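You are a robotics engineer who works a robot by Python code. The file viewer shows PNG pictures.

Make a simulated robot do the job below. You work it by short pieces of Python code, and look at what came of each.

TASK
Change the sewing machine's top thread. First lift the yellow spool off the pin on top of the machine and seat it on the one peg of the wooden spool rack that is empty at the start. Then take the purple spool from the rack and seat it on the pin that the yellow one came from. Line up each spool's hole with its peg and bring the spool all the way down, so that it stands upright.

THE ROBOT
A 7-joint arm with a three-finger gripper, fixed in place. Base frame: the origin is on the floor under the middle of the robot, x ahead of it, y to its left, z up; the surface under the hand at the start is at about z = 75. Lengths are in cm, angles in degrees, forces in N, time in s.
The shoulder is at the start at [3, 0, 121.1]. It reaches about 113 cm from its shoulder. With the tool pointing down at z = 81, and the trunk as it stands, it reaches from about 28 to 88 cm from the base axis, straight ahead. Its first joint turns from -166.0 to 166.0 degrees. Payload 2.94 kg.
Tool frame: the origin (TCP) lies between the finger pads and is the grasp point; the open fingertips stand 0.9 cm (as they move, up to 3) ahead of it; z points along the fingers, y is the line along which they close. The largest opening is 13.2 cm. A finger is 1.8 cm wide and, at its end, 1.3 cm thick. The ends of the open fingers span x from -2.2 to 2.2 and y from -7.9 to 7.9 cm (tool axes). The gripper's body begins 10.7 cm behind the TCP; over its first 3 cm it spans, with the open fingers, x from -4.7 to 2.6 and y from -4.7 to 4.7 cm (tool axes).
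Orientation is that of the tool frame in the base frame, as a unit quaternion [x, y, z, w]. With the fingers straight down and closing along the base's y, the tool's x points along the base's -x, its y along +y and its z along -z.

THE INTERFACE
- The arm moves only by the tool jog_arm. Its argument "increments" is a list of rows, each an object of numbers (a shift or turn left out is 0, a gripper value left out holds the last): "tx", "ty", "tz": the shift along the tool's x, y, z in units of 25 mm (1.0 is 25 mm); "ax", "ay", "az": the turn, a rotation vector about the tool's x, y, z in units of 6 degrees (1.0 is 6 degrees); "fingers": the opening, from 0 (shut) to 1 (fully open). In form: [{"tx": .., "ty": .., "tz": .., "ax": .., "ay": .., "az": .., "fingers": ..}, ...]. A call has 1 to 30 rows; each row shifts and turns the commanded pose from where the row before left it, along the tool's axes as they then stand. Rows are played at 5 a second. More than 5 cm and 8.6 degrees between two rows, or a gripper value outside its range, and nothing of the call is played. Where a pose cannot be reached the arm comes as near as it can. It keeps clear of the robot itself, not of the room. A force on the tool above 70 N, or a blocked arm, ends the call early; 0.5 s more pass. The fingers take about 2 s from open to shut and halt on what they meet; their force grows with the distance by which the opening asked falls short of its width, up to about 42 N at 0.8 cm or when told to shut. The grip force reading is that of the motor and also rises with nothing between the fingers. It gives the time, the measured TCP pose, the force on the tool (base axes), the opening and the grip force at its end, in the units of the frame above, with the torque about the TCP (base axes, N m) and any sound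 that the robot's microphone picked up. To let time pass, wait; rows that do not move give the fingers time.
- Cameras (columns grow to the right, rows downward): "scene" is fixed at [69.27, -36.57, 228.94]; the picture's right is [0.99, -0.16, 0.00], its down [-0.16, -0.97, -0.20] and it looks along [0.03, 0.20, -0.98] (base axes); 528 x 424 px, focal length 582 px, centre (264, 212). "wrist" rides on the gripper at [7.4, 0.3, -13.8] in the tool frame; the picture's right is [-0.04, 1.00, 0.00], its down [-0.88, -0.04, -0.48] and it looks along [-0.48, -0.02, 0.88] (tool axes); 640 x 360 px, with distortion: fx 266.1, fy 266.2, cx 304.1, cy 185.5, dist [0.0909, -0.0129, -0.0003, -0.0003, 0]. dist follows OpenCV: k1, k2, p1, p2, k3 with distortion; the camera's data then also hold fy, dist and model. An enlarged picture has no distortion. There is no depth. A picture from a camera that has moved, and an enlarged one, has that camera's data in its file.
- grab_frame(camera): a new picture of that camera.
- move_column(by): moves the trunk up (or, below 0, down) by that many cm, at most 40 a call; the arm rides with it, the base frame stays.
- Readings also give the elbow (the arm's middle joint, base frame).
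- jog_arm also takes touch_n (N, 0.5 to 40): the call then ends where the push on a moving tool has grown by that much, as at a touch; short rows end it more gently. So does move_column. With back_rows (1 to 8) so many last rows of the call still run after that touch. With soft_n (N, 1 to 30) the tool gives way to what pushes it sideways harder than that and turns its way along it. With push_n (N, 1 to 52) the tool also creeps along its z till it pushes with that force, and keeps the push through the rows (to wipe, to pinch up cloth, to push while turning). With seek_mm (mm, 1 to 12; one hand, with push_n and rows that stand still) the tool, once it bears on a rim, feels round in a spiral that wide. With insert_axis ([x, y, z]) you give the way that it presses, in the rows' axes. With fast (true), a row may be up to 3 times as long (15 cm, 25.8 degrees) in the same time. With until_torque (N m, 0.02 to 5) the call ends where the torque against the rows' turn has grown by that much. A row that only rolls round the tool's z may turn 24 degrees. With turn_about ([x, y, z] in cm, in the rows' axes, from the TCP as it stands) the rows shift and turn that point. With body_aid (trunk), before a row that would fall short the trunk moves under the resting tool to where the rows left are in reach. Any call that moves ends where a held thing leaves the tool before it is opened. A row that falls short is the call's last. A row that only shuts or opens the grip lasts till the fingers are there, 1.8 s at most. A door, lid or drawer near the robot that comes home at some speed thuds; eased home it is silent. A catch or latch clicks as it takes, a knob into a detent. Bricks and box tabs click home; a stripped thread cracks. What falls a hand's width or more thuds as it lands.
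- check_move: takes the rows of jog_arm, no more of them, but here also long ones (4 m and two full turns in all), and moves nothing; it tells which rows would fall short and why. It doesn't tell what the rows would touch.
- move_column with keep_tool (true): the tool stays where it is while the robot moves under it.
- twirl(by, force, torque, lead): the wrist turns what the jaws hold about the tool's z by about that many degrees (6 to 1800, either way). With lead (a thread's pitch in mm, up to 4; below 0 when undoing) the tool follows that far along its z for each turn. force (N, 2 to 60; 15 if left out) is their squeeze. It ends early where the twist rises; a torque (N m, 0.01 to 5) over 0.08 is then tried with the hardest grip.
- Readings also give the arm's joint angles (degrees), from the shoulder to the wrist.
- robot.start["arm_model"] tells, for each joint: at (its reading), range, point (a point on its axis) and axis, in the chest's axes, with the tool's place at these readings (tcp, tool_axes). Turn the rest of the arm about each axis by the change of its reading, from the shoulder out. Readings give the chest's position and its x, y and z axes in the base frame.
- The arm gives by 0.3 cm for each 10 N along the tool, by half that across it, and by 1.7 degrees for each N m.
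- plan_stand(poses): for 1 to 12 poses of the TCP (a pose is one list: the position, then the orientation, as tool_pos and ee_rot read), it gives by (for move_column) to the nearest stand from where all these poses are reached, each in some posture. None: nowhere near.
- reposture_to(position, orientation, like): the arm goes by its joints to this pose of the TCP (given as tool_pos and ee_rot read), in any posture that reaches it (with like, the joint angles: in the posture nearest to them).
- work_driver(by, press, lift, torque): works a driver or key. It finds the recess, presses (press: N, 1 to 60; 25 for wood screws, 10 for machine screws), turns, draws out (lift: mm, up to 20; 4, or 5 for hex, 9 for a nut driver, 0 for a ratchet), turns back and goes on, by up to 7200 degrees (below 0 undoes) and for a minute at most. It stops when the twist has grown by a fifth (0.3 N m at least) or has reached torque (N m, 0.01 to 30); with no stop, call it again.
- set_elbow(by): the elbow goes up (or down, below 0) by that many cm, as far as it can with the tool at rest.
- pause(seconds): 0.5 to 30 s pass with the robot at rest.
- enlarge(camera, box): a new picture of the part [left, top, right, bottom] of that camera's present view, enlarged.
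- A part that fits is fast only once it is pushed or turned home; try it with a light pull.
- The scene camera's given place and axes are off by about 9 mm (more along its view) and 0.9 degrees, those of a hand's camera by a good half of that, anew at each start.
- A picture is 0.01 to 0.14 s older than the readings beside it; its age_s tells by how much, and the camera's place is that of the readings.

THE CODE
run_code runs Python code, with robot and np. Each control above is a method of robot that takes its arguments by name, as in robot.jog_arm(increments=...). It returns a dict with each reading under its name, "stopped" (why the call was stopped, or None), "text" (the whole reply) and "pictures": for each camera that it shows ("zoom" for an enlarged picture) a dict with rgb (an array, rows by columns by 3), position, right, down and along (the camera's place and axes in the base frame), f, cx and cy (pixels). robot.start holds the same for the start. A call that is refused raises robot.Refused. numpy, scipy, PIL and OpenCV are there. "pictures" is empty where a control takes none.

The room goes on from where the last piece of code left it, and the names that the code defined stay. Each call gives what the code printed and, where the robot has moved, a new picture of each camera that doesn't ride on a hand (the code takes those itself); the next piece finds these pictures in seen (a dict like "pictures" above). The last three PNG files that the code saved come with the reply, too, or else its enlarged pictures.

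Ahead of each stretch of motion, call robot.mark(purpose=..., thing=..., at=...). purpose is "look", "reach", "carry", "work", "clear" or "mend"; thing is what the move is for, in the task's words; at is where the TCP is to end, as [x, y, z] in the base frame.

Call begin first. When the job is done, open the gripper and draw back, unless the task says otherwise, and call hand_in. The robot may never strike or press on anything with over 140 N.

Request:
begin()

```text
The code runs in /workdir/runs/start0.
time_s: 0.0
tool_pos: [58.03, -20.09, 131.65]
ee_rot: [0.0, 1.0, -0.001, -0.001]
ft_force: [-0.3, 0.0, 0.3]
torque: [0.0, -0.01, 0.0]
finger_gap: 13.19
finger_force: 0.1
joint angles: [20.1, 9.2, 15.3, 75.6, 0.1, 79.8, -20.1]
elbow: [18.44, -5.95, 161.67]
trunk travel left (down, up): [-27.5, 26.5]
chest position: [0.36, -0.0, 121.04]
chest axes: [[1.0, -0.0002, -0.0042], [0.0002, 1.0, 0.0004], [0.0042, -0.0004, 1.0]]
at 0 s; pictures: scene
```

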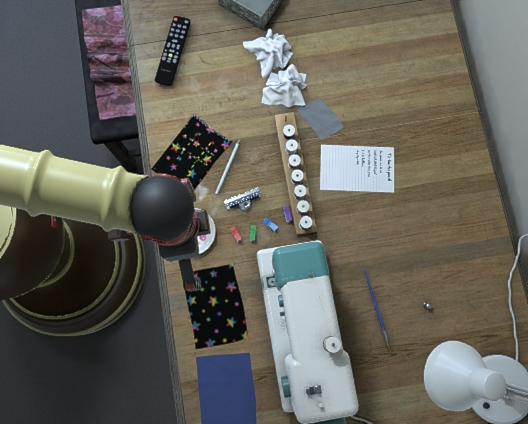

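```python
from PIL import Image
print(robot.start.keys())
print(robot.start['arm_model'])
def save(p,n):
    Image.fromarray(p['rgb']).save(n)
r=robot.enlarge(camera='scene',box=[250,100,350,245]); save(r['pictures']['zoom'],'a.png'); print({k:v for k,v in r['pictures']['zoom'].items() if k!='rgb'}, r['pictures']['zoom']['rgb'].shape)
zr=r['pictures']['zoom']
r=robot.enlarge(camera='scene',box=[250,290,380,420]); save(r['pictures']['zoom'],'b.png')
zm=r['pictures']['zoom']
r=robot.grab_frame(camera='wrist'); w0=r['pictures']['wrist']; save(w0,'c.png'); print({k:v for k,v in w0.items() if k!='rgb'})
print(r['text'])
```

```text
dict_keys(['stopped', 'text', 'time_s', 'tool_pos', 'ee_rot', 'ft_force', 'torque', 'finger_gap', 'finger_force', 'joint angles', 'elbow', 'trunk travel left (down, up)', 'chest position', 'chest axes', 'pictures', 'arm_model'])
{'at': [20.11, 9.21, 15.29, 75.56, 0.06, 79.77, -20.11], 'range': [[-164.0, 164.0], [-84.0, 118.0], [-26.0, 95.0], [2.0, 147.0], [-164.0, 164.0], [-115.0, 115.0], [-172.0, 172.0]], 'point': [[2.56, 0.04, -17.68], [2.49, 0.05, 0.12], [5.76, -1.17, 22.2], [17.94, -5.65, 40.88], [30.83, -10.38, 42.72], [56.8, -19.88, 37.93], [56.85, -19.88, 30.93]], 'axis': [[0.0042, -0.0004, -1.0], [0.3438, 0.939, 0.0011], [0.3438, 0.939, 0.0011], [0.3438, 0.939, 0.0011], [0.9253, -0.3386, -0.1707], [0.344, 0.939, 0.0021], [0.0073, -0.0004, -1.0]], 'slides': [False, False, False, False, False, False, False], 'tcp': [57.0, -19.89, 11.13], 'tool_axes': [[-1.0, 0.0002, -0.0073], [0.0002, 1.0, -0.0004], [0.0073, -0.0004, -1.0]]}
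{'position': array([ 69.27, -36.57, 228.94]), 'right': array([ 0.9873, -0.1586,  0.    ]), 'down': array([-0.1554, -0.9678, -0.1981]), 'along': array([ 0.0314,  0.1956, -0.9802]), 'f': 1703.2, 'cx': 158.7, 'cy': 327.5, 'age_s': 0.047} (424, 528, 3)
{'position': array([ 50.76, -19.65, 145.25]), 'right': array([4.520e-02, 9.989e-01, 6.000e-04]), 'down': array([ 0.8793, -0.0402,  0.4746]), 'along': array([ 0.4742, -0.0209, -0.8802]), 'f': 266.1, 'cx': 304.1, 'cy': 185.5, 'fy': 266.2, 'dist': array([ 0.0909, -0.0129, -0.0003, -0.0003,  0.    ]), 'model': 'radial', 'age_s': 0.036}
taken
at 0 s; pictures: a.png, b.png, c.png
```

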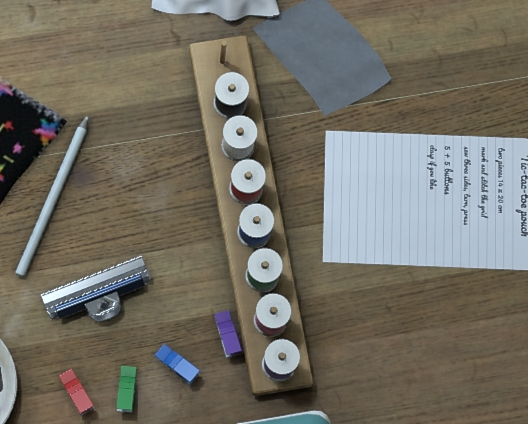

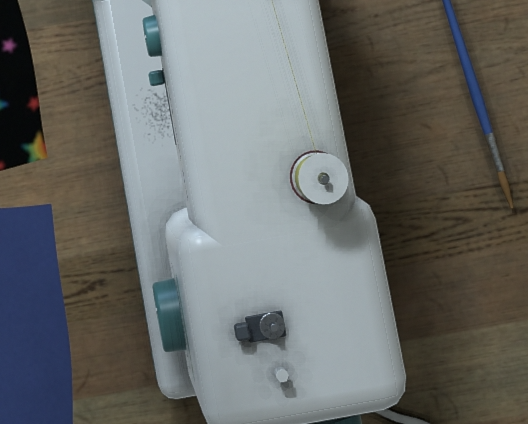

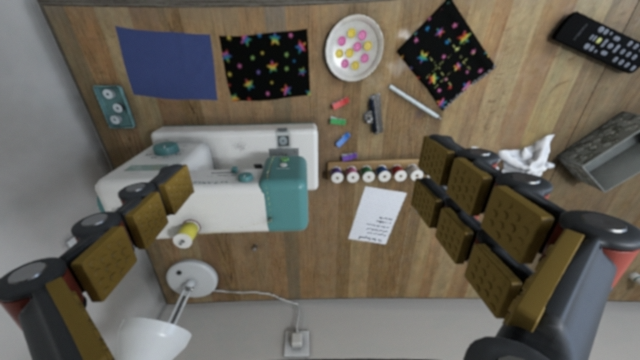

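```python
r=robot.enlarge(camera='wrist',box=[320,150,430,200]); save(r['pictures']['zoom'],'a.png'); wz1=r['pictures']['zoom']
r=robot.enlarge(camera='wrist',box=[150,205,230,265]); save(r['pictures']['zoom'],'b.png'); wz2=r['pictures']['zoom']
r=robot.enlarge(camera='scene',box=[270,175,345,240]); save(r['pictures']['zoom'],'c.png'); sz1=r['pictures']['zoom']
for p in (wz1,wz2,sz1): print({k:v for k,v in p.items() if k!='rgb'},p['rgb'].shape)
```

```text
{'position': array([ 50.76, -19.65, 145.25]), 'right': array([4.520e-02, 9.989e-01, 6.000e-04]), 'down': array([ 0.8793, -0.0402,  0.4746]), 'along': array([ 0.4742, -0.0209, -0.8802]), 'f': 1581.3, 'cx': -94.4, 'cy': 241.3, 'age_s': 0.036} (358, 640, 3)
{'position': array([ 50.76, -19.65, 145.25]), 'right': array([4.520e-02, 9.989e-01, 6.000e-04]), 'down': array([ 0.8793, -0.0402,  0.4746]), 'along': array([ 0.4742, -0.0209, -0.8802]), 'f': 1606.1, 'cx': 992.7, 'cy': -114.7, 'age_s': 0.036} (358, 640, 3)
{'position': array([ 69.27, -36.57, 228.94]), 'right': array([ 0.9873, -0.1586,  0.    ]), 'down': array([-0.1554, -0.9678, -0.1981]), 'along': array([ 0.0314,  0.1956, -0.9802]), 'f': 3799.5, 'cx': -19.8, 'cy': 241.4, 'age_s': 0.047} (424, 528, 3)
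at 0 s; pictures: a.png, b.png, c.png
```

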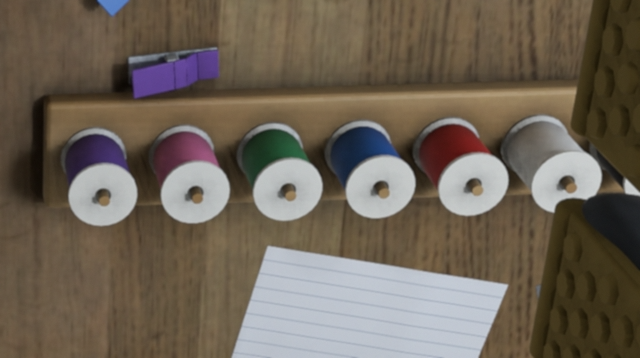

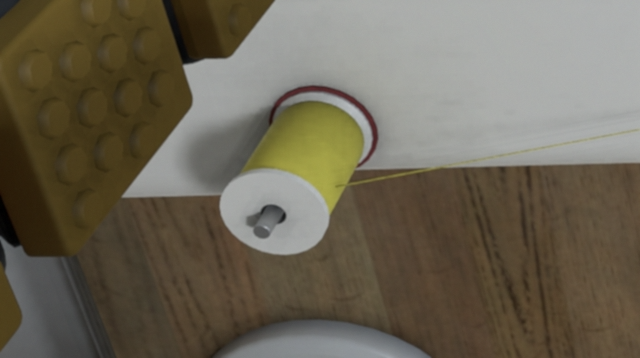

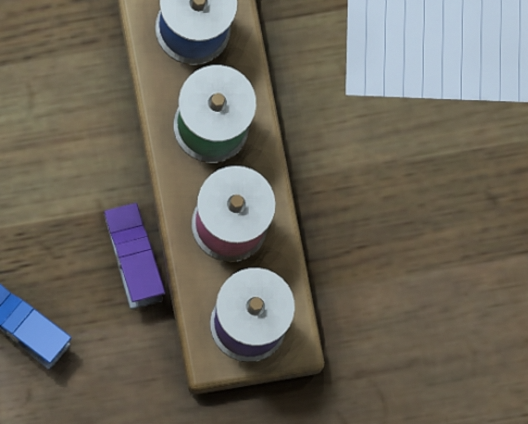

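```python
import cv2
from scipy.spatial.transform import Rotation as R
np.set_printoptions(precision=2,suppress=True)
def ray(p,u,v):
    if 'dist' in p:
        K=np.array([[p['f'],0,p['cx']],[0,p['fy'],p['cy']],[0,0,1]])
        x,y=cv2.undistortPoints(np.array([[[u,v]]],float),K,np.array(p['dist']))[0,0]
    else: x,y=(u-p['cx'])/p['f'],(v-p['cy'])/p['f']
    d=x*np.array(p['right'])+y*np.array(p['down'])+np.array(p['along'])
    return np.array(p['position']),d/np.linalg.norm(d)
def tri(*rs):
    A=sum(np.eye(3)-np.outer(d,d) for o,d in rs); b=sum((np.eye(3)-np.outer(d,d))@o for o,d in rs)
    X=np.linalg.solve(A,b)
    return X,np.array([np.linalg.norm(np.cross(X-o,d)) for o,d in rs])
def onz(r_,z):
    o,d=r_; return o+d*(z-o[2])/d[2]
def proj(p,X):
    q=np.array(X)-p['position']; c=np.array([q@p['right'],q@p['down'],q@p['along']])
    if 'dist' in p:
        K=np.array([[p['f'],0,p['cx']],[0,p['fy'],p['cy']],[0,0,1]])
        return cv2.projectPoints(c[None],np.zeros(3),np.zeros(3),K,np.array(p['dist']))[0][0,0]
    return np.array([p['cx']+p['f']*c[0]/c[2],p['cy']+p['f']*c[1]/c[2]])
print('purple top',tri(ray(wz1,103,195),ray(sz1,256,305)))
print('purple peg',tri(ray(wz1,104,200),ray(sz1,256.5,306.5)))
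print('pink top',tri(ray(wz1,195,192),ray(sz1,237,204)))
print('green top',tri(ray(wz1,287.5,188),ray(sz1,217.5,103)))
print('white top',tri(ray(wz1,567,181),ray(zr,240,132)))
print('yellow top',tri(ray(wz2,275,211),ray(zm,322,178)))
print('pin top',tri(ray(wz2,261,232),ray(zm,324,179)))
print('rack corner',tri(ray(wz1,45,97),ray(sz1,190,389)))
r=robot.enlarge(camera='scene',box=[265,100,315,145]); save(r['pictures']['zoom'],'a.png'); sz2=r['pictures']['zoom']
r=robot.enlarge(camera='scene',box=[305,325,360,365]); save(r['pictures']['zoom'],'b.png'); sz3=r['pictures']['zoom']
for p in (sz2,sz3): print({k:v for k,v in p.items() if k!='rgb'},p['rgb'].shape)
```

```text
purple top (array([ 84.52, -11.42,  78.97]), array([0.45, 0.45]))
purple peg (array([ 84.49, -11.51,  79.52]), array([0.38, 0.38]))
pink top (array([84.53, -7.16, 78.96]), array([0.39, 0.39]))
green top (array([84.5 , -2.87, 78.91]), array([0.36, 0.36]))
white top (array([84.39,  9.85, 79.43]), array([0.29, 0.29]))
yellow top (array([ 82.19, -42.33, 106.89]), array([0.76, 0.76]))
pin top (array([ 82.2 , -42.37, 107.85]), array([0.77, 0.77]))
rack corner (array([ 81.7 , -13.65,  73.79]), array([0.53, 0.53]))
{'position': array([ 69.27, -36.57, 228.94]), 'right': array([ 0.99, -0.16,  0.  ]), 'down': array([-0.16, -0.97, -0.2 ]), 'along': array([ 0.03,  0.2 , -0.98]), 'f': 5488.1, 'cx': 19.0, 'cy': 1055.3, 'age_s': 0.047} (424, 528, 3)
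{'position': array([ 69.27, -36.57, 228.94]), 'right': array([ 0.99, -0.16,  0.  ]), 'down': array([-0.16, -0.97, -0.2 ]), 'along': array([ 0.03,  0.2 , -0.98]), 'f': 5591.7, 'cx': -393.6, 'cy': -1064.8, 'age_s': 0.047} (424, 528, 3)
at 0 s; pictures: a.png, b.png
```

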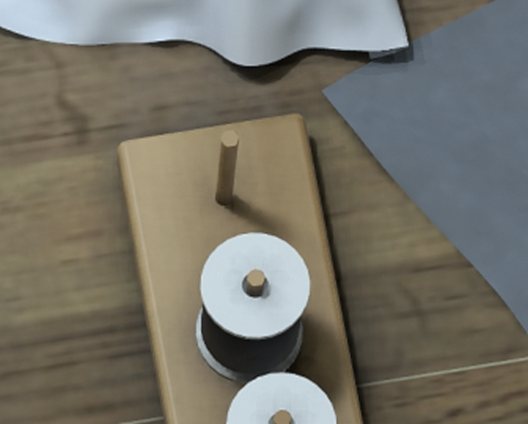

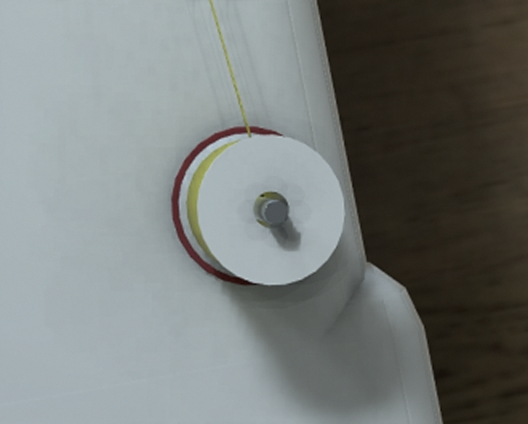

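```python
r=robot.enlarge(camera='wrist',box=[0,140,260,360]); save(r['pictures']['zoom'],'a.png'); f1=r['pictures']['zoom']
r=robot.enlarge(camera='wrist',box=[380,120,640,360]); save(r['pictures']['zoom'],'b.png'); f2=r['pictures']['zoom']
for p in (f1,f2): print({k:v for k,v in p.items() if k!='rgb'},p['rgb'].shape)
R0=R.from_quat([0,1,0,0])
def ori(psi,t):
    return R.from_euler('z',psi,degrees=True)*R.from_euler('y',-t,degrees=True)*R0
print(ori(-60,25).as_matrix())
def P(p,o): return list(map(float,p))+list(map(float,o.as_quat()))
for t in (15,20,25,30):
  for psi in (-30,-45,-60):
    print(t,psi,robot.plan_stand(poses=[P([82.2,-42.3,106],ori(psi,t)),P([82.2,-42.3,114],ori(psi,t)),P([84.3,18.4,79],ori(-60,t)),P([84.5,-11.4,79],ori(-90,t))])['text'])
```

```text
{'position': array([ 50.76, -19.65, 145.25]), 'right': array([0.05, 1.  , 0.  ]), 'down': array([ 0.88, -0.04,  0.47]), 'along': array([ 0.47, -0.02, -0.88]), 'f': 446.2, 'cx': 537.4, 'cy': 75.8, 'age_s': 0.036} (358, 640, 3)
{'position': array([ 50.76, -19.65, 145.25]), 'right': array([0.05, 1.  , 0.  ]), 'down': array([ 0.88, -0.04,  0.47]), 'along': array([ 0.47, -0.02, -0.88]), 'f': 410.1, 'cx': 145.9, 'cy': 99.6, 'age_s': 0.036} (358, 640, 3)
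[[-0.45  0.87  0.21]
 [ 0.78  0.5  -0.37]
 [-0.42  0.   -0.91]]
15 -30 by: None
15 -45 by: None
15 -60 by: None
20 -30 by: None
20 -45 by: None
20 -60 by: None
25 -30 by: None
25 -45 by: None
25 -60 by: None
30 -30 by: -10.0
30 -45 by: -10.0
30 -60 by: None
at 0 s; pictures: scene, a.png, b.png
```

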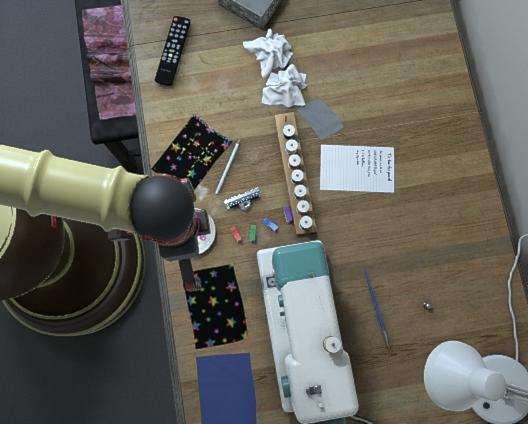

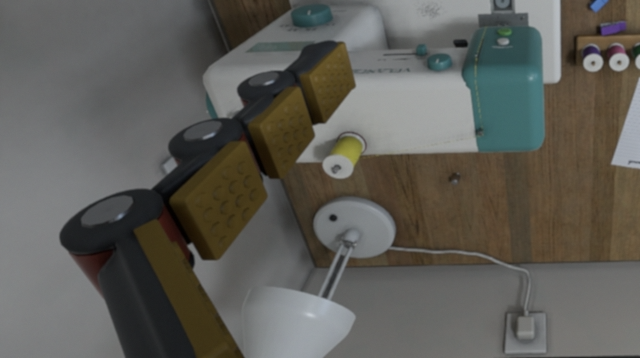

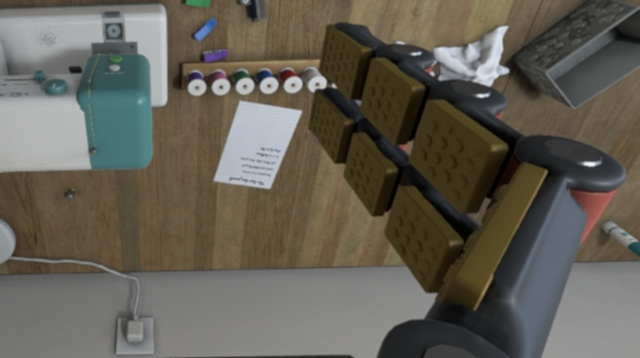

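```python
am=robot.start['arm_model']
def toolray(p,u,v,pos,rot):
    o,d=ray(p,u,v); Ri=rot.inv(); return Ri.apply(o-pos),Ri.apply(d)
p0=np.array(robot.start['tool_pos']); r0=R.from_quat(robot.start['ee_rot'])
def ony(r_,y):
    o,d=r_; return o+d*(y-o[1])/d[1]
for uv in [(346,42),(355,87),(325,122),(311,75),(300,88),(314,136),(282,178),(263,125),(246,141),(267,200),(218,258),(187,203)]:
    print(uv,ony(toolray(f1,*uv,p0,r0),-6.6))
for uv in [(328,24),(320,64),(346,98),(360,50),(316,90),(309,128),(334,162),(341,123),(372,58),(361,104),(398,143),(412,85)]:
    print(uv,ony(toolray(f2,*uv,p0,r0),6.6))
for name,pos in (('pin',[82.2,-42.3,106]),('pinup',[82.2,-42.3,114]),('empty',[84.3,18.4,79]),('purple',[84.5,-11.4,79])):
  for t in (20,30,40):
    print(name,t,[(psi,robot.plan_stand(poses=[P(pos,ori(psi,t))])['text']) for psi in (-30,-45,-60,-75,-90)])
```

```text
(346, 42) [ 1.14 -6.6   0.87]
(355, 87) [-0.55 -6.6   0.63]
(325, 122) [-0.37 -6.6  -1.9 ]
(311, 75) [ 1.28 -6.6  -1.83]
(300, 88) [ 1.25 -6.6  -2.56]
(314, 136) [-0.34 -6.6  -2.68]
(282, 178) [-0.31 -6.6  -4.57]
(263, 125) [ 1.31 -6.6  -4.48]
(246, 141) [ 1.35 -6.6  -5.19]
(267, 200) [-0.35 -6.6  -5.33]
(218, 258) [-0.19 -6.6  -7.17]
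(187, 203) [ 1.35 -6.6  -7.17]
(328, 24) [2.51 6.6  0.25]
(320, 64) [0.95 6.6  0.34]
(346, 98) [ 0.76  6.6  -1.96]
(360, 50) [ 2.5   6.6  -2.18]
(316, 90) [-0.11  6.6   0.3 ]
(309, 128) [-1.85  6.6   0.35]
(334, 162) [-1.71  6.6  -2.07]
(341, 123) [-0.17  6.6  -1.98]
(372, 58) [ 2.54  6.6  -2.89]
(361, 104) [ 1.05  6.6  -2.88]
(398, 143) [ 1.05  6.6  -4.92]
(412, 85) [ 2.65  6.6  -4.81]
pin 20 [(-30, 'by: 0.0'), (-45, 'by: 0.0'), (-60, 'by: 10.0'), (-75, 'by: None'), (-90, 'by: None')]
pin 30 [(-30, 'by: 0.0'), (-45, 'by: 0.0'), (-60, 'by: 0.0'), (-75, 'by: 0.0'), (-90, 'by: None')]
pin 40 [(-30, 'by: 0.0'), (-45, 'by: 0.0'), (-60, 'by: 0.0'), (-75, 'by: 0.0'), (-90, 'by: None')]
pinup 20 [(-30, 'by: 10.0'), (-45, 'by: 10.0'), (-60, 'by: 20.0'), (-75, 'by: None'), (-90, 'by: None')]
pinup 30 [(-30, 'by: 10.0'), (-45, 'by: 10.0'), (-60, 'by: 10.0'), (-75, 'by: 10.0'), (-90, 'by: None')]
pinup 40 [(-30, 'by: 10.0'), (-45, 'by: 10.0'), (-60, 'by: 10.0'), (-75, 'by: 10.0'), (-90, 'by: None')]
empty 20 [(-30, 'by: -10.0'), (-45, 'by: -10.0'), (-60, 'by: -10.0'), (-75, 'by: None'), (-90, 'by: None')]
empty 30 [(-30, 'by: -10.0'), (-45, 'by: -10.0'), (-60, 'by: -10.0'), (-75, 'by: None'), (-90, 'by: None')]
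empty 40 [(-30, 'by: -20.0'), (-45, 'by: -20.0'), (-60, 'by: -20.0'), (-75, 'by: None'), (-90, 'by: None')]
purple 20 [(-30, 'by: -10.0'), (-45, 'by: -10.0'), (-60, 'by: -10.0'), (-75, 'by: -10.0'), (-90, 'by: -10.0')]
purple 30 [(-30, 'by: -10.0'), (-45, 'by: -10.0'), (-60, 'by: -10.0'), (-75, 'by: -10.0'), (-90, 'by: -10.0')]
purple 40 [(-30, 'by: -10.0'), (-45, 'by: -20.0'), (-60, 'by: -20.0'), (-75, 'by: -20.0'), (-90, 'by: -20.0')]
at 0 s; pictures: scene
```

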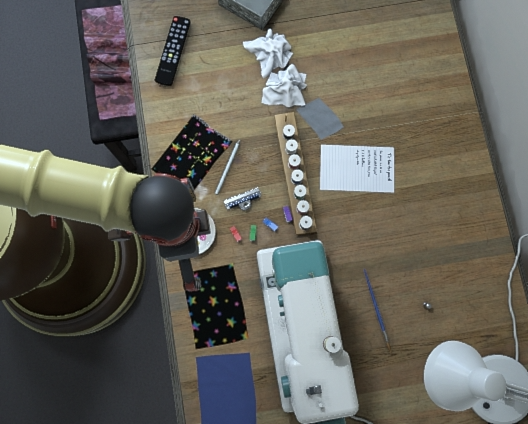

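```python
from scipy.optimize import least_squares
at=np.array(am['at']); pts=np.array(am['point']); axs=np.array(am['axis']); rng=np.array(am['range'])
C0=np.array(robot.start['chest position']); CA=np.array(robot.start['chest axes']).T
def fk(q,dz=0):
    Rm=np.eye(3); t=np.zeros(3); js=[]
    for i in range(7):
        js.append(Rm@pts[i]+t)
        Ri=R.from_rotvec(axs[i]/np.linalg.norm(axs[i])*np.radians(q[i]-at[i])).as_matrix()
        t=t+Rm@(pts[i]-Ri@pts[i]); Rm=Rm@Ri
    p=Rm@np.array(am['tcp'])+t; O=Rm@np.array(am['tool_axes']).T
    c=C0+[0,0,dz]
    return CA@p+c, R.from_matrix(CA@O), np.array([CA@j+c for j in js])
def ik(p,o,dz=0,q0=None):
    q0=at if q0 is None else q0
    def f(q):
        a,b,_=fk(q,dz); return np.r_[a-p,(b*o.inv()).as_rotvec()*30,(q-q0)*1e-3]
    s=least_squares(f,np.clip(q0,rng[:,0]+.1,rng[:,1]-.1),bounds=(rng[:,0],rng[:,1]))
    return s.x,np.linalg.norm(s.fun[:6])
print(fk(at)[0],fk(at)[2])
for dz in (0,-5,-10):
  for t in (25,30,35):
    print('dz',dz,'t',t)
    for name,pos,psi in (('pin',[82.2,-42.3,106],-35),('pinup',[82.2,-42.3,114],-35),('pinup',[82.2,-42.3,114],-55),('empty',[84.3,18.4,80],-55),('purple',[84.5,-11.4,80],-85)):
        q,e=ik(np.array(pos),ori(psi,t),dz); js=fk(q,dz)[2]
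        print('  ',name,psi,q.round(0),round(e,2),round(np.linalg.norm(js[5]-js[1]),1))
```

```text
[ 57.4  -19.91 131.92] [[  2.85   0.05 103.35]
 [  2.85   0.05 121.15]
 [  6.21  -1.18 143.22]
 [ 18.47  -5.67 161.84]
 [ 31.37 -10.4  163.63]
 [ 57.32 -19.91 158.72]
 [ 57.34 -19.9  151.72]]
dz 0 t 25
   pin -35 [27. 49. 15. 47. -5. 44. 11.] 0.0 79.2
   pinup -35 [27. 47. 12. 45. -4. 51. 10.] 0.0 80.6
   pinup -55 [ 24.  50.  10.  41. -15.  57.  36.] 0.0 81.8
   empty -55 [-20.  71.  20.  33. -31.  53.  93.] 0.0 81.6
   purple -85 [  0.  73.  17.  32. -30.  58. 101.] 0.0 82.4
dz 0 t 30
   pin -35 [27. 44. 20. 51. -7. 35. 13.] 0.0 77.1
   pinup -35 [27. 42. 16. 50. -6. 42. 12.] 0.0 78.3
   pinup -55 [ 24.  45.  15.  45. -20.  50.  41.] 0.0 79.9
   empty -55 [-22.  70.  23.  32. -37.  54.  99.] 0.0 81.4
   purple -85 [ -1.  74.  19.  31. -35.  60. 105.] 0.0 82.5
dz 0 t 35
   pin -35 [ 27.  40.  24.  54. -11.  27.  16.] 0.0 75.0
   pinup -35 [27. 38. 20. 54. -9. 34. 14.] 0.0 76.2
   pinup -55 [ 23.  40.  21.  47. -26.  44.  47.] 0.0 78.0
   empty -55 [-23.  70.  26.  30. -43.  55. 104.] 0.0 81.3
   purple -85 [ -3.  75.  19.  29. -40.  62. 109.] 0.0 82.7
dz -5 t 25
   pin -35 [27. 48. 13. 46. -4. 48. 10.] 0.0 80.0
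   pinup -35 [27. 47.  9. 43. -4. 57.  9.] 0.0 81.8
   pinup -55 [ 24.  51.   7.  38. -14.  63.  35.] 0.0 83.0
   empty -55 [-20.  65.  21.  36. -30.  55.  92.] 0.0 80.8
   purple -85 [  0.  67.  19.  35. -29.  60. 100.] 0.0 81.5
dz -5 t 30
   pin -35 [27. 43. 17. 51. -6. 39. 12.] 0.0 77.8
   pinup -35 [27. 42. 13. 48. -6. 47. 11.] 0.0 79.5
   pinup -55 [ 24.  45.  12.  43. -19.  55.  39.] 0.0 81.0
   empty -55 [-22.  64.  24.  35. -36.  55.  98.] 0.0 80.4
   purple -85 [ -1.  68.  20.  34. -35.  61. 104.] 0.0 81.5
dz -5 t 35
   pin -35 [27. 39. 22. 54. -9. 31. 15.] 0.0 75.6
   pinup -35 [27. 37. 17. 53. -8. 39. 13.] 0.0 77.3
   pinup -55 [ 23.  40.  17.  47. -24.  48.  44.] 0.0 79.1
   empty -55 [-23.  64.  27.  33. -42.  56. 102.] 0.0 80.2
   purple -85 [ -3.  69.  21.  32. -40.  63. 108.] 0.0 81.7
dz -10 t 25
   pin -35 [27. 47. 11. 44. -4. 53. 10.] 0.0 81.0
   pinup -35 [27. 49.  5. 38. -4. 63.  9.] 0.0 83.3
   pinup -55 [ 24.  53.   3.  33. -13.  69.  33.] 0.0 84.5
   empty -55 [-20.  60.  21.  39. -29.  57.  91.] 0.0 80.2
   purple -85 [  0.  63.  19.  38. -29.  62.  99.] 0.0 81.0
dz -10 t 30
   pin -35 [27. 42. 15. 50. -6. 44. 11.] 0.0 78.8
   pinup -35 [27. 42. 10. 45. -5. 53. 10.] 0.0 81.0
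   pinup -55 [ 24.  46.   8.  40. -17.  60.  37.] 0.0 82.5
   empty -55 [-22.  59.  24.  38. -36.  57.  96.] 0.0 79.8
   purple -85 [ -1.  63.  20.  36. -34.  63. 103.] 0.0 80.9
dz -10 t 35
   pin -35 [27. 37. 19. 54. -8. 36. 13.] 0.0 76.6
   pinup -35 [27. 37. 14. 50. -7. 44. 12.] 0.0 78.7
   pinup -55 [ 23.  41.  13.  45. -22.  53.  41.] 0.0 80.5
   empty -55 [-23.  59.  27.  36. -42.  58. 101.] 0.0 79.5
   purple -85 [ -3.  63.  22.  35. -39.  65. 107.] 0.0 80.9
at 0 s; pictures: none, as the robot has not moved
```

```python
from scipy.spatial.transform import Slerp
def rows_from(poses,p,o,fing=None):
    rows=[]
    for i,(pp,oo) in enumerate(poses):
        t=o.inv().apply(np.array(pp)-p)/2.5; a=np.degrees((o.inv()*oo).as_rotvec())/6
        row=dict(tx=float(t[0]),ty=float(t[1]),tz=float(t[2]),ax=float(a[0]),ay=float(a[1]),az=float(a[2]))
        if fing is not None: row['fingers']=float(fing[i] if hasattr(fing,'__len__') else fing)
        rows.append(row); p,o=np.array(pp),oo
    return rows
for T in (20,22,25):
    route=[([78.2,-39.5,119],ori(-35,T)),([82.2,-42.3,107],ori(-35,T)),([82.2,-42.3,115],ori(-35,T)),([80,-10,113],ori(-55,T)),([84.3,18.4,89],ori(-68,T)),([84.3,18.4,80.5],ori(-68,T)),([84.3,18.4,88],ori(-68,T)),([84.5,-10,88],ori(-95,T)),([84.5,-11.4,80.5],ori(-95,T))]
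    print(T,robot.check_move(increments=rows_from(route,p0,r0))['text'])
```

```text
20 every row is in reach
22 every row is in reach
25 every row is in reach
at 0 s; pictures: scene
```

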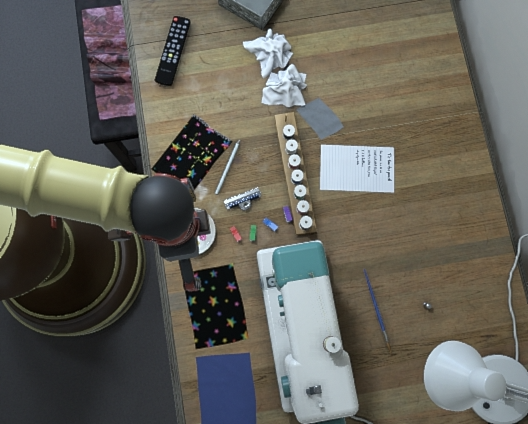

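```python
state=dict(p=p0.copy(),o=r0,f=1.0,mp=p0.copy(),mo=r0,last=robot.start)
def upd(r):
    state['mp']=np.array(r['tool_pos']); state['mo']=R.from_quat(r['ee_rot']); state['last']=r
def zoom(cam,box):
    r=robot.enlarge(camera=cam,box=[int(round(b)) for b in box]); p=r['pictures']['zoom']; p['tp']=state['mp'].copy(); p['to']=state['mo']; return p
def grab(cam='wrist'):
    p=robot.grab_frame(camera=cam)['pictures'][cam]; p['tp']=state['mp'].copy(); p['to']=state['mo']; return p
def zoom_at(full,X,hw=54,cam='wrist'):
    u,v=proj(full,X); H,W=full['rgb'].shape[:2]; hh=hw*H/W
    u=np.clip(u,hw,W-hw); v=np.clip(v,hh,H-hh)
    return zoom(cam,[u-hw,v-hh,u+hw,v+hh])
for p in (w0,wz1,wz2,f1,f2): p['tp']=p0.copy(); p['to']=r0
# keep mid-zoom tiles of this view for later calibration
def tiles():
    return [zoom('wrist',[x,y,x+214,y+120]) for y in (0,120,240) for x in (0,213,426)]
T0=tiles()
def path(way,n,p=None,o=None):
    # smooth curve through the waypoints, eased at both ends
    from scipy.interpolate import PchipInterpolator
    p=state['mp'] if p is None else p; o=state['mo'] if o is None else o
    ps=np.array([p]+[w[0] for w in way],float); os_=R.concatenate([o]+[w[1] for w in way])
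    d=np.r_[0,np.cumsum(np.maximum(np.linalg.norm(np.diff(ps,axis=0),axis=1),1e-3))]; d/=d[-1]
    s=np.arange(1,n+1)/n; s=0.35*s+0.65*(0.5-0.5*np.cos(np.pi*s)); s=np.clip(s,0,1)
    pp=PchipInterpolator(d,ps)(s); oo=Slerp(d,os_)(s)
    return [(pp[i],oo[i]) for i in range(n)]
def show(r):
    print('stopped',r['stopped'],'pos',r['tool_pos'],'F',r['ft_force'],'Tq',r['torque'],'gap',r['finger_gap'],r['finger_force'],'q',r['joint angles'],'t',r['time_s'])
def go(way,n,f=None,**kw):
    poses=path(way,n)
    rows=rows_from(poses,state['mp'],state['mo'],f)
    r=robot.jog_arm(increments=rows,**kw); upd(r); show(r)
    print('err',state['mp']-way[-1][0],np.degrees((state['mo']*way[-1][1].inv()).as_rotvec()))
    return r
O1=ori(-35,20); tgt=np.array([82.2,-42.3,107.0])-12*O1.apply([0,0,1])
robot.mark(purpose='reach',thing='yellow spool',at=[82.2,-42.3,107.0])
r=go([(tgt,O1)],13,f=0.45)
print(r['text'])
w1=grab(); save(w1,'a.png'); z1=zoom_at(w1,[82.2,-42.3,106],70); save(z1,'b.png')
```

```text
stopped None pos [78.71, -39.69, 118.38] F [-0.5, -0.5, 0.9] Tq [0.0, 0.02, 0.01] gap 5.92 0.0 q [27.0, 39.1, 13.4, 49.7, -2.9, 57.8, 9.2] t 3.8
err [-0.13  0.26  0.1 ] [ 0.27 -0.02 -0.06]
time_s: 3.8
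tool_pos: [78.71, -39.69, 118.38]
ee_rot: [0.297, 0.939, -0.05, 0.165]
ft_force: [-0.5, -0.5, 0.9]
torque: [0.0, 0.02, 0.01]
finger_gap: 5.92
finger_force: 0.0
joint angles: [27.0, 39.1, 13.4, 49.7, -2.9, 57.8, 9.2]
elbow: [33.43, -15.64, 149.03]
joints allow a turn about the tool's z of: [160.0, -180.0]
trunk travel left (down, up): [-27.5, 26.5]
chest position: [0.65, -0.19, 121.03]
chest axes: [[1.0, 0.0, -0.0058], [0.0, 1.0, 0.0018], [0.0058, -0.0018, 1.0]]
at 4 s; pictures: scene, a.png, b.png
```

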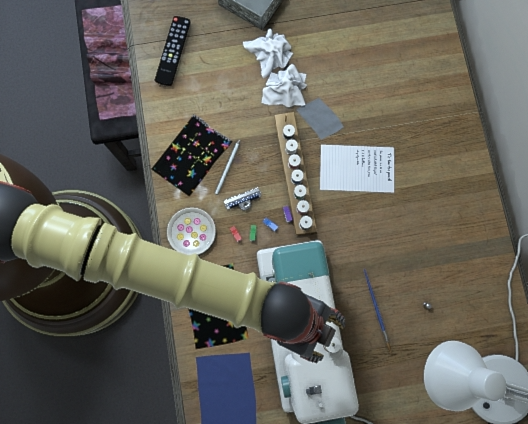

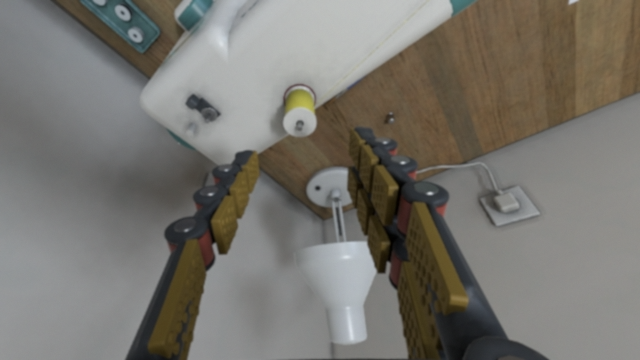

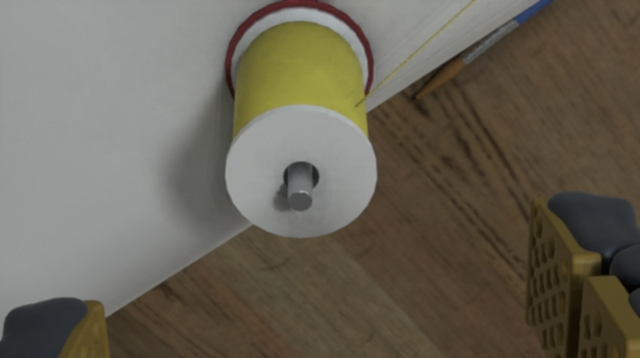

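```python
print('top',tri(ray(wz2,275,211),ray(z1,301.5,171.5)))
print('pin',tri(ray(wz2,261,232),ray(z1,300,202)))
z1b=zoom('wrist',[246,80,354,141]); save(z1b,'a.png')
T1=tiles()
z1f=zoom('wrist',[190,115,430,280]); save(z1f,'b.png')
z1c=zoom('wrist',[260,60,440,160]); save(z1c,'c.png')
for p in (z1b,z1f): print({k:v for k,v in p.items() if k!='rgb'})
```

```text
top (array([ 80.04, -41.39, 109.09]), array([0.22, 0.22]))
pin (array([ 80.1 , -41.47, 109.92]), array([0.22, 0.22]))
{'position': array([ 69.23, -32.85, 128.8 ]), 'right': array([0.61, 0.8 , 0.02]), 'down': array([ 0.52, -0.41,  0.75]), 'along': array([ 0.6 , -0.44, -0.67]), 'f': 1587.1, 'cx': 344.1, 'cy': 621.0, 'age_s': 0.037, 'tp': array([ 78.71, -39.69, 118.38]), 'to': Rotation.from_matrix(array([[-0.77,  0.57,  0.28],
                            [ 0.54,  0.82, -0.19],
                            [-0.34,  0.  , -0.94]]))}
{'position': array([ 69.23, -32.85, 128.8 ]), 'right': array([0.61, 0.8 , 0.02]), 'down': array([ 0.52, -0.41,  0.75]), 'along': array([ 0.6 , -0.44, -0.67]), 'f': 583.4, 'cx': 307.5, 'cy': 153.4, 'age_s': 0.037, 'tp': array([ 78.71, -39.69, 118.38]), 'to': Rotation.from_matrix(array([[-0.77,  0.57,  0.28],
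                            [ 0.54,  0.82, -0.19],
                            [-0.34,  0.  , -0.94]]))}
at 4 s; pictures: a.png, b.png, c.png
```

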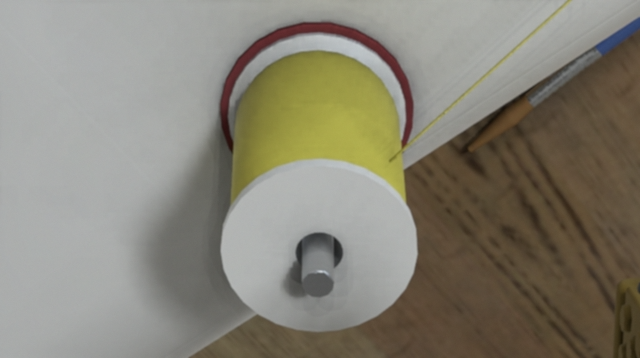

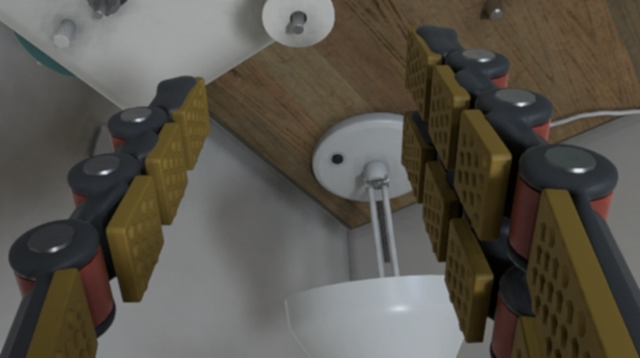

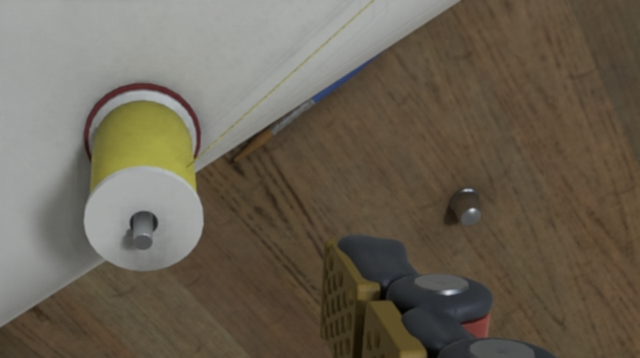

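```python
def stiles():
    return [zoom('scene',[x,y,x+176,y+141]) for y in (0,141,282) for x in (176,352)]
TS=stiles()
def cam(p):
    Rm=np.array([p['right'],p['down'],p['along']]).T; U,_,V=np.linalg.svd(Rm); return np.array(p['position'],float),U@V
def ortho(T,z=75,x0=50,x1=125,y0=-70,y1=45,s=0.1):
    xs=np.arange(x0,x1,s); ys=np.arange(y0,y1,s); X,Y=np.meshgrid(xs,ys); Q=np.stack([X,Y,np.full_like(X,z)],-1)
    out=np.zeros(X.shape+(3,),np.uint8); ok=np.zeros(X.shape,bool)
    for p in T:
        c,Rm=cam(p); q=(Q-c)@Rm; u=p['cx']+p['f']*q[...,0]/q[...,2]; v=p['cy']+p['f']*q[...,1]/q[...,2]
        H,W=p['rgb'].shape[:2]; m=(q[...,2]>0)&(u>0)&(u<W-1)&(v>0)&(v<H-1)
        im=cv2.remap(p['rgb'],u.astype(np.float32),v.astype(np.float32),cv2.INTER_LINEAR); out[m]=im[m]; ok|=m
    return out,ok
o0,o1,os_=ortho(T0),ortho(T1),ortho(TS)
Image.fromarray(np.hstack([o0[0],o1[0],os_[0]])[::-1]).resize((1575,805)).save('a.png')
```

```text
at 4 s; pictures: a.png
```

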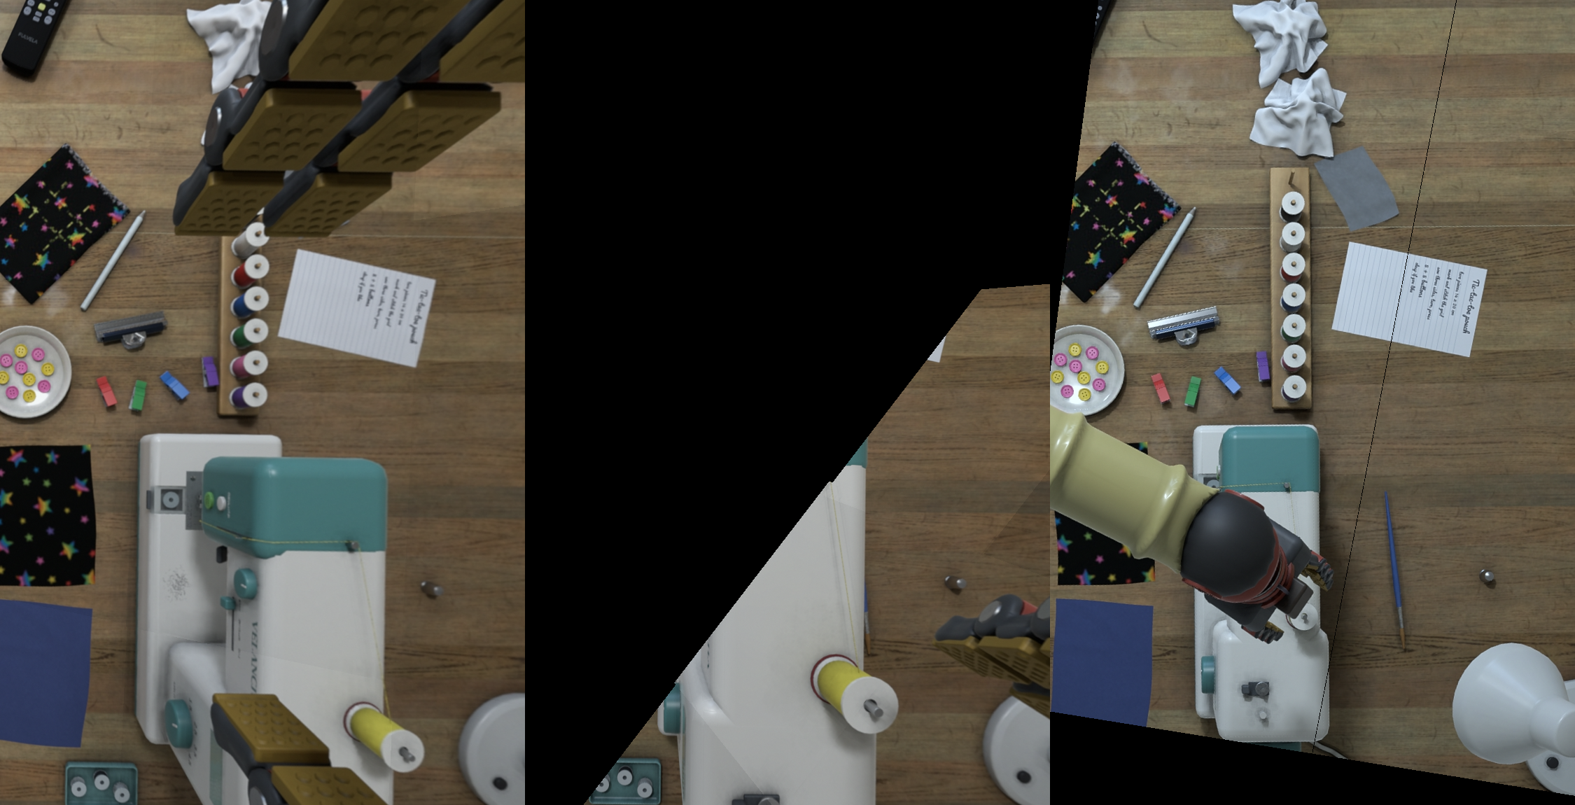

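```python
G=dict(x0=50,y0=-70,s=0.1,z=75)
def hp(im):
    g=cv2.cvtColor(im,cv2.COLOR_RGB2GRAY).astype(np.float32); return cv2.GaussianBlur(g,(0,0),1.0)-cv2.GaussianBlur(g,(0,0),5)
def match(A,B,w=20,sr=35,step=25,thr=0.75):
    a,b=hp(A[0]),hp(B[0]); out=[]
    okA=cv2.erode(A[1].astype(np.uint8),np.ones((2*w+12,)*2))>0; okB=cv2.erode(cv2.morphologyEx(B[1].astype(np.uint8),cv2.MORPH_CLOSE,np.ones((5,5))),np.ones((2*w+12,)*2))>0
    for i in range(w+sr,a.shape[0]-w-sr,step):
        for j in range(w+sr,a.shape[1]-w-sr,step):
            if not(okA[i,j] and okB[i,j]): continue
            t=a[i-w:i+w+1,j-w:j+w+1]; gy,gx=np.gradient(t); ev=np.linalg.eigvalsh([[(gx*gx).sum(),(gx*gy).sum()],[(gx*gy).sum(),(gy*gy).sum()]])
            if ev[0]<0.12*ev[1]: continue
            m=cv2.matchTemplate(b[i-w-sr:i+w+sr+1,j-w-sr:j+w+sr+1],t,cv2.TM_CCOEFF_NORMED); _,mx,_,(x,y)=cv2.minMaxLoc(m)
            if mx<thr or not(0<x<2*sr and 0<y<2*sr): continue
            dx=.5*(m[y,x-1]-m[y,x+1])/(m[y,x-1]-2*mx+m[y,x+1]); dy=.5*(m[y-1,x]-m[y+1,x])/(m[y-1,x]-2*mx+m[y+1,x])
            out.append([G['x0']+j*G['s'],G['y0']+i*G['s'],G['x0']+(j+x-sr+dx)*G['s'],G['y0']+(i+y-sr+dy)*G['s']])
    return np.array(out)
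def camdir(p,X):
    c,Rm=cam(p); d=(X-c)@Rm; return d/np.linalg.norm(d,axis=-1,keepdims=True)
pairs=[]
def addpair(TA,ka,TB,kb,A,B,**kw):
    m=match(A,B,**kw)
    if len(m)==0: print('none'); return
    z=np.full((len(m),1),75.)
    pairs.append((TA[0],ka,camdir(TA[0],np.hstack([m[:,:2],z])),TB[0],kb,camdir(TB[0],np.hstack([m[:,2:],z])))); print(len(m),np.median(m[:,2:]-m[:,:2],0))
addpair(T0,'w',TS,'s',o0,os_,thr=0.7); addpair(T0,'w',T1,'w',o0,o1,thr=0.6,step=15); addpair(T1,'w',TS,'s',o1,os_,thr=0.6,step=15)
def pixdir(p,u,v):
    o,d=ray(p,u,v); return d@cam(p)[1]
def corr(p,k,x):
    c,Rm=cam(p); i=0 if k=='w' else 6
    return c+Rm@x[i:i+3], Rm@R.from_rotvec(np.radians(x[i+3:i+6])).as_matrix()
def cray(p,u,v,k='w',x=None):
    c,Rm=corr(p,k,CAL if x is None else x); return c,Rm@pixdir(p,u,v)
feats={'pin':[(wz2,'w',261,232),(z1b,'w',318.5,283.5),(sz3,'s',274,211.5)],
 'ytop':[(wz2,'w',275,212),(z1b,'w',319,251.5),(sz3,'s',270.5,210)],
 'ppeg':[(wz1,'w',104,200),(sz1,'s',256.5,306.5)],
 'gpeg':[(wz1,'w',290,195),(sz1,'s',218,103)]}
def res(x):
    out=[]
    for pa,ka,da,pb,kb,db in pairs:
        ca,Ra=corr(pa,ka,x); cb,Rb=corr(pb,kb,x); a=da@Ra.T; b=db@Rb.T
        A=ca+a*((x[12]-ca[2])/a[:,2:]); B=cb+b*((x[12]-cb[2])/b[:,2:]); out.append(((A-B)[:,:2]/0.08).ravel())
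    for n,ob in feats.items():
        rs=[cray(p,u,v,k,x) for p,k,u,v in ob]; X,_=tri(*rs)
        for o,d in rs: out.append(np.cross(X-o,d)/0.03)
    for fn in extra: out.append(fn(x))
    return np.concatenate(out)
def prior(x): return np.r_[x[:3]/0.35,x[3:6]/0.35,x[6:9]/0.7,x[9:12]/0.6,(x[12]-75)/1.0]
extra=[]
def solve():
    def f(x):
        r_=res(x); r_=np.sign(r_)*np.sqrt(2*np.log1p(r_**2/2)); return np.r_[r_,prior(x)]
    s=least_squares(f,CAL); C=np.linalg.inv(s.jac.T@s.jac); print(s.x,'\nsd',np.sqrt(np.diag(C)),'med',np.median(abs(res(s.x)))); return s.x
CAL=np.r_[np.zeros(12),75.]
CAL=solve()
for n,ob in feats.items(): print(n,tri(*[cray(p,u,v,k) for p,k,u,v in ob]))
```

```text
379 [0.41 0.72]
242 [-0.17  0.73]
256 [1.13 0.83]
[ 0.    0.73  0.37  0.29  0.13 -0.3  -0.49 -0.03  1.25 -0.25 -0.    1.04
 76.04] 
sd [0.17 0.18 0.22 0.04 0.05 0.09 0.17 0.28 0.27 0.06 0.1  0.09 0.36] med 0.19968697636270072
pin (array([ 81.37, -42.04, 109.06]), array([0.04, 0.08, 0.04]))
ytop (array([ 81.42, -42.05, 108.13]), array([0.07, 0.1 , 0.04]))
ppeg (array([ 83.53, -12.14,  81.93]), array([0.08, 0.08]))
gpeg (array([83.56, -3.89, 82.06]), array([0.1, 0.1]))
at 4 s; pictures: none, as the robot has not moved
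```

```python
fa=zoom('wrist',[170,140,330,260]); fb=zoom('wrist',[290,120,470,280])
fa=zoom('wrist',[180,145,300,225]); fb=zoom('wrist',[315,122,445,232])
def big(p,n,s=2):
    im=Image.fromarray(p['rgb']); im.resize((im.width*s,im.height*s),Image.BICUBIC).save(n)
big(fa,'a.png'); big(fb,'b.png')
print({k:fa[k] for k in('f','cx','cy')},{k:fb[k] for k in('f','cx','cy')})
```

```text
{'f': 1194.9, 'cx': 602.5, 'cy': 181.3} {'f': 870.6, 'cx': 76.9, 'cy': 206.5}
at 4 s; pictures: a.png, b.png
```

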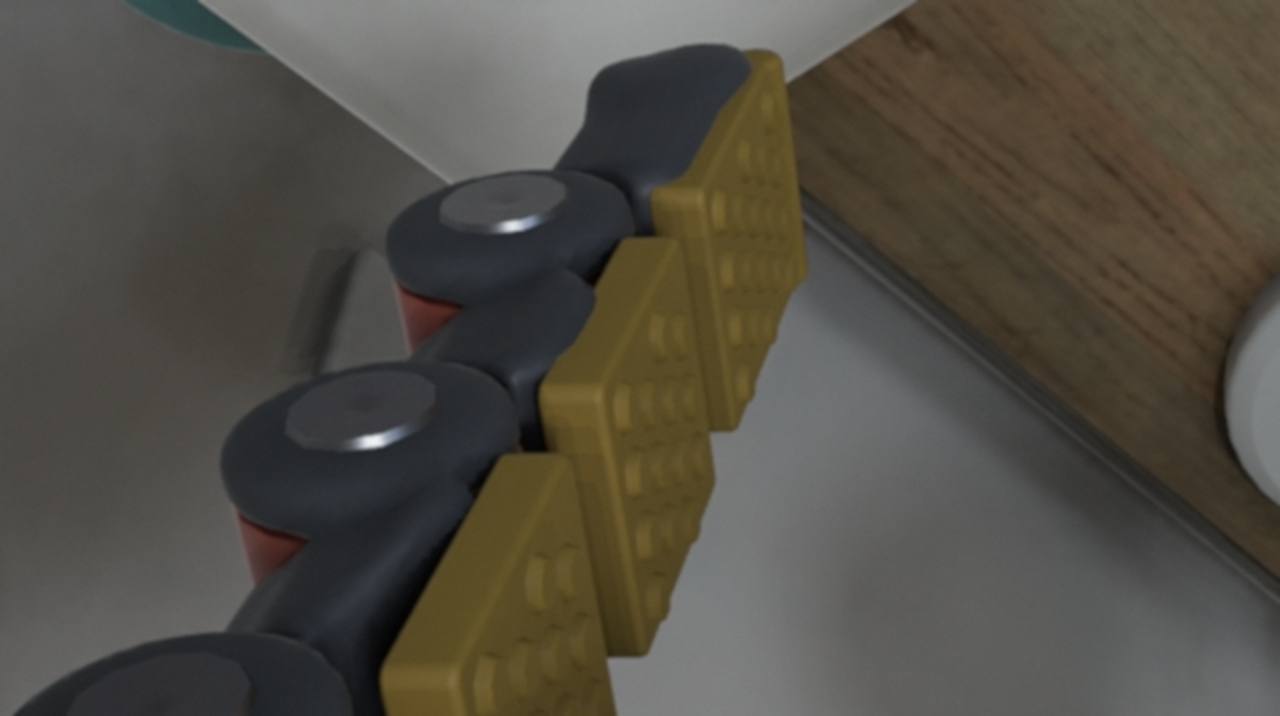

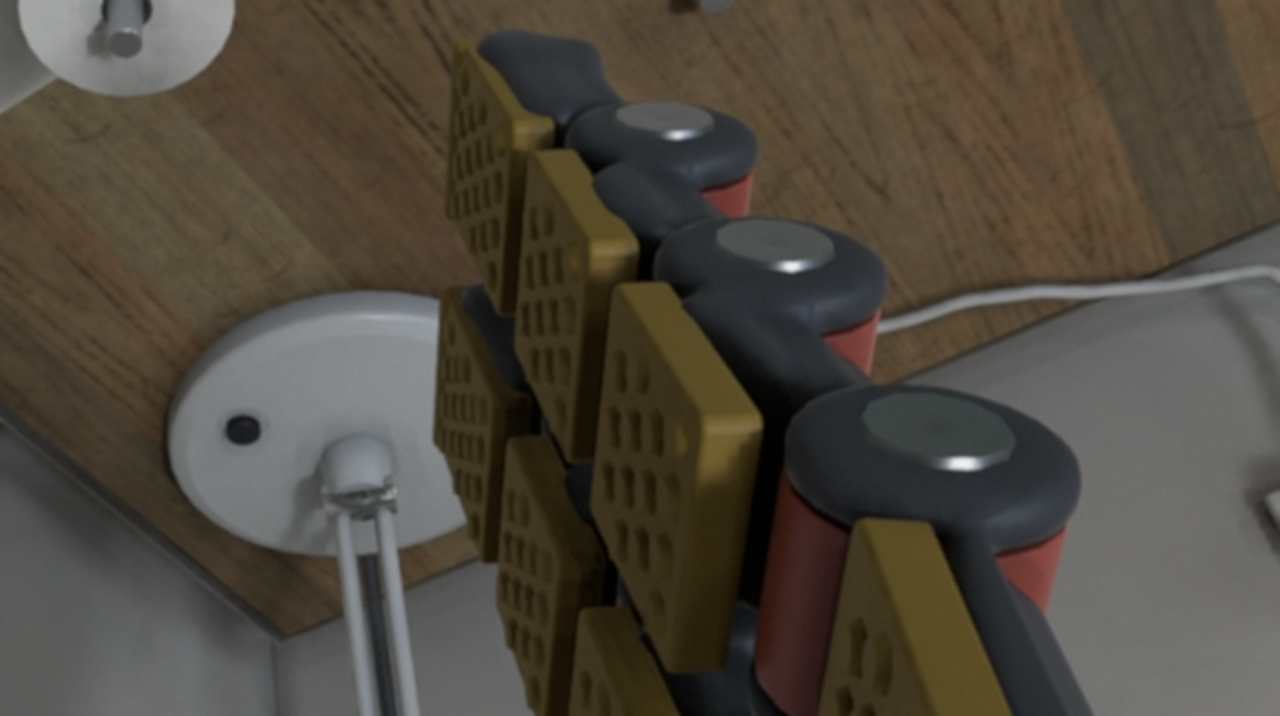

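```python
def tray(p,u,v,x=None):
    o,d=cray(p,u,v,'w',x); Ri=p['to'].inv(); return Ri.apply(o-p['tp']),Ri.apply(d)
# (picture, side, finger offset sign, edge sign, z index, u, v)
pads=[(fa,-1,0,1,0,779,53),(fa,-1,0,-1,0,807,275),(fa,-1,0,-1,1,738,430),(fa,-1,0,1,1,703,190),(fa,-1,0,1,2,679,240),(fa,-1,0,-1,2,715,480),(fa,-1,0,-1,3,646,655),(fa,-1,0,1,3,604,388),
(fb,1,1,1,0,456,42),(fb,1,1,-1,0,446,215),(fb,1,1,-1,1,498,315),(fb,1,1,1,1,515,122),(fb,1,1,1,2,529,152),(fb,1,1,-1,2,515,345),(fb,1,1,-1,3,566,461),(fb,1,1,1,3,589,243),
(fb,1,-1,1,0,442,290),(fb,1,-1,-1,0,433,440),(fb,1,-1,-1,1,480,561),(fb,1,-1,1,1,495,397),(fb,1,-1,1,2,508,438),(fb,1,-1,-1,2,497,605)]
for p,s,fo,e,zi,u,v in pads: print(s,fo,e,zi,ony(tray(p,u/2,v/2),s*2.98))
def padres(x):
    a,b,e=x[13:16]; zs=x[16:20]; out=[]
    for p,s,fo,ed,zi,u,v in pads:
        o,d=tray(p,u/2,v/2,x); X=np.array([fo*b+ed*a,s*(2.96+e),zs[zi]]); out.append(np.cross(X-o,d)/0.04)
    return np.r_[np.concatenate(out),(e-0.03)/0.04,(a-0.85)/0.1,(b-1.3)/0.1]
extra=[padres]; CAL=np.r_[CAL[:13],0.85,1.3,0.03,2.6,0.1,-0.6,-2.6]
CAL=solve(); print(np.abs(padres(CAL)).max())
for n,ob in feats.items(): print(n,tri(*[cray(p,u,v,k) for p,k,u,v in ob]))
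```

```text
-1 0 1 0 [ 0.9  -2.98  1.64]
-1 0 -1 0 [-0.78 -2.98  1.64]
-1 0 -1 1 [-0.54 -2.98 -1.04]
-1 0 1 1 [ 1.07 -2.98 -1.03]
-1 0 1 2 [ 1.08 -2.98 -1.74]
-1 0 -1 2 [-0.46 -2.98 -1.76]
-1 0 -1 3 [-0.38 -2.98 -3.65]
-1 0 1 3 [ 1.14 -2.98 -3.57]
1 1 1 0 [1.62 2.98 3.27]
1 1 -1 0 [-0.27  2.98  3.39]
1 1 -1 1 [-0.01  2.98  0.31]
1 1 1 1 [1.85 2.98 0.11]
1 1 1 2 [ 1.82  2.98 -0.52]
1 1 -1 2 [ 0.09  2.98 -0.5 ]
1 1 -1 3 [ 0.13  2.98 -2.56]
1 1 1 3 [ 1.92  2.98 -2.67]
1 -1 1 0 [-1.15  2.98  3.42]
1 -1 -1 0 [-3.09  2.98  3.56]
1 -1 -1 1 [-2.69  2.98  0.42]
1 -1 1 1 [-0.78  2.98  0.21]
1 -1 1 2 [-0.83  2.98 -0.47]
1 -1 -1 2 [-2.57  2.98 -0.49]
[ 0.14  0.75  0.24  0.31  0.16 -0.38 -0.4  -0.23  1.03 -0.26 -0.06  0.96
 76.02  0.84  1.25  0.03  1.77 -0.55 -1.24 -3.09] 
sd [0.01 0.12 0.12 0.04 0.04 0.06 0.16 0.14 0.05 0.06 0.08 0.06 0.28 0.01
 0.02 0.03 0.28 0.25 0.25 0.23] med 0.2017323927987702
2.6980052631256912
pin (array([ 81.42, -41.91, 109.09]), array([0.04, 0.07, 0.04]))
ytop (array([ 81.47, -41.91, 108.16]), array([0.07, 0.1 , 0.04]))
ppeg (array([ 83.52, -11.94,  81.91]), array([0.08, 0.08]))
gpeg (array([83.54, -3.68, 82.05]), array([0.1, 0.1]))
at 4 s; pictures: none, as the robot has not moved
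```

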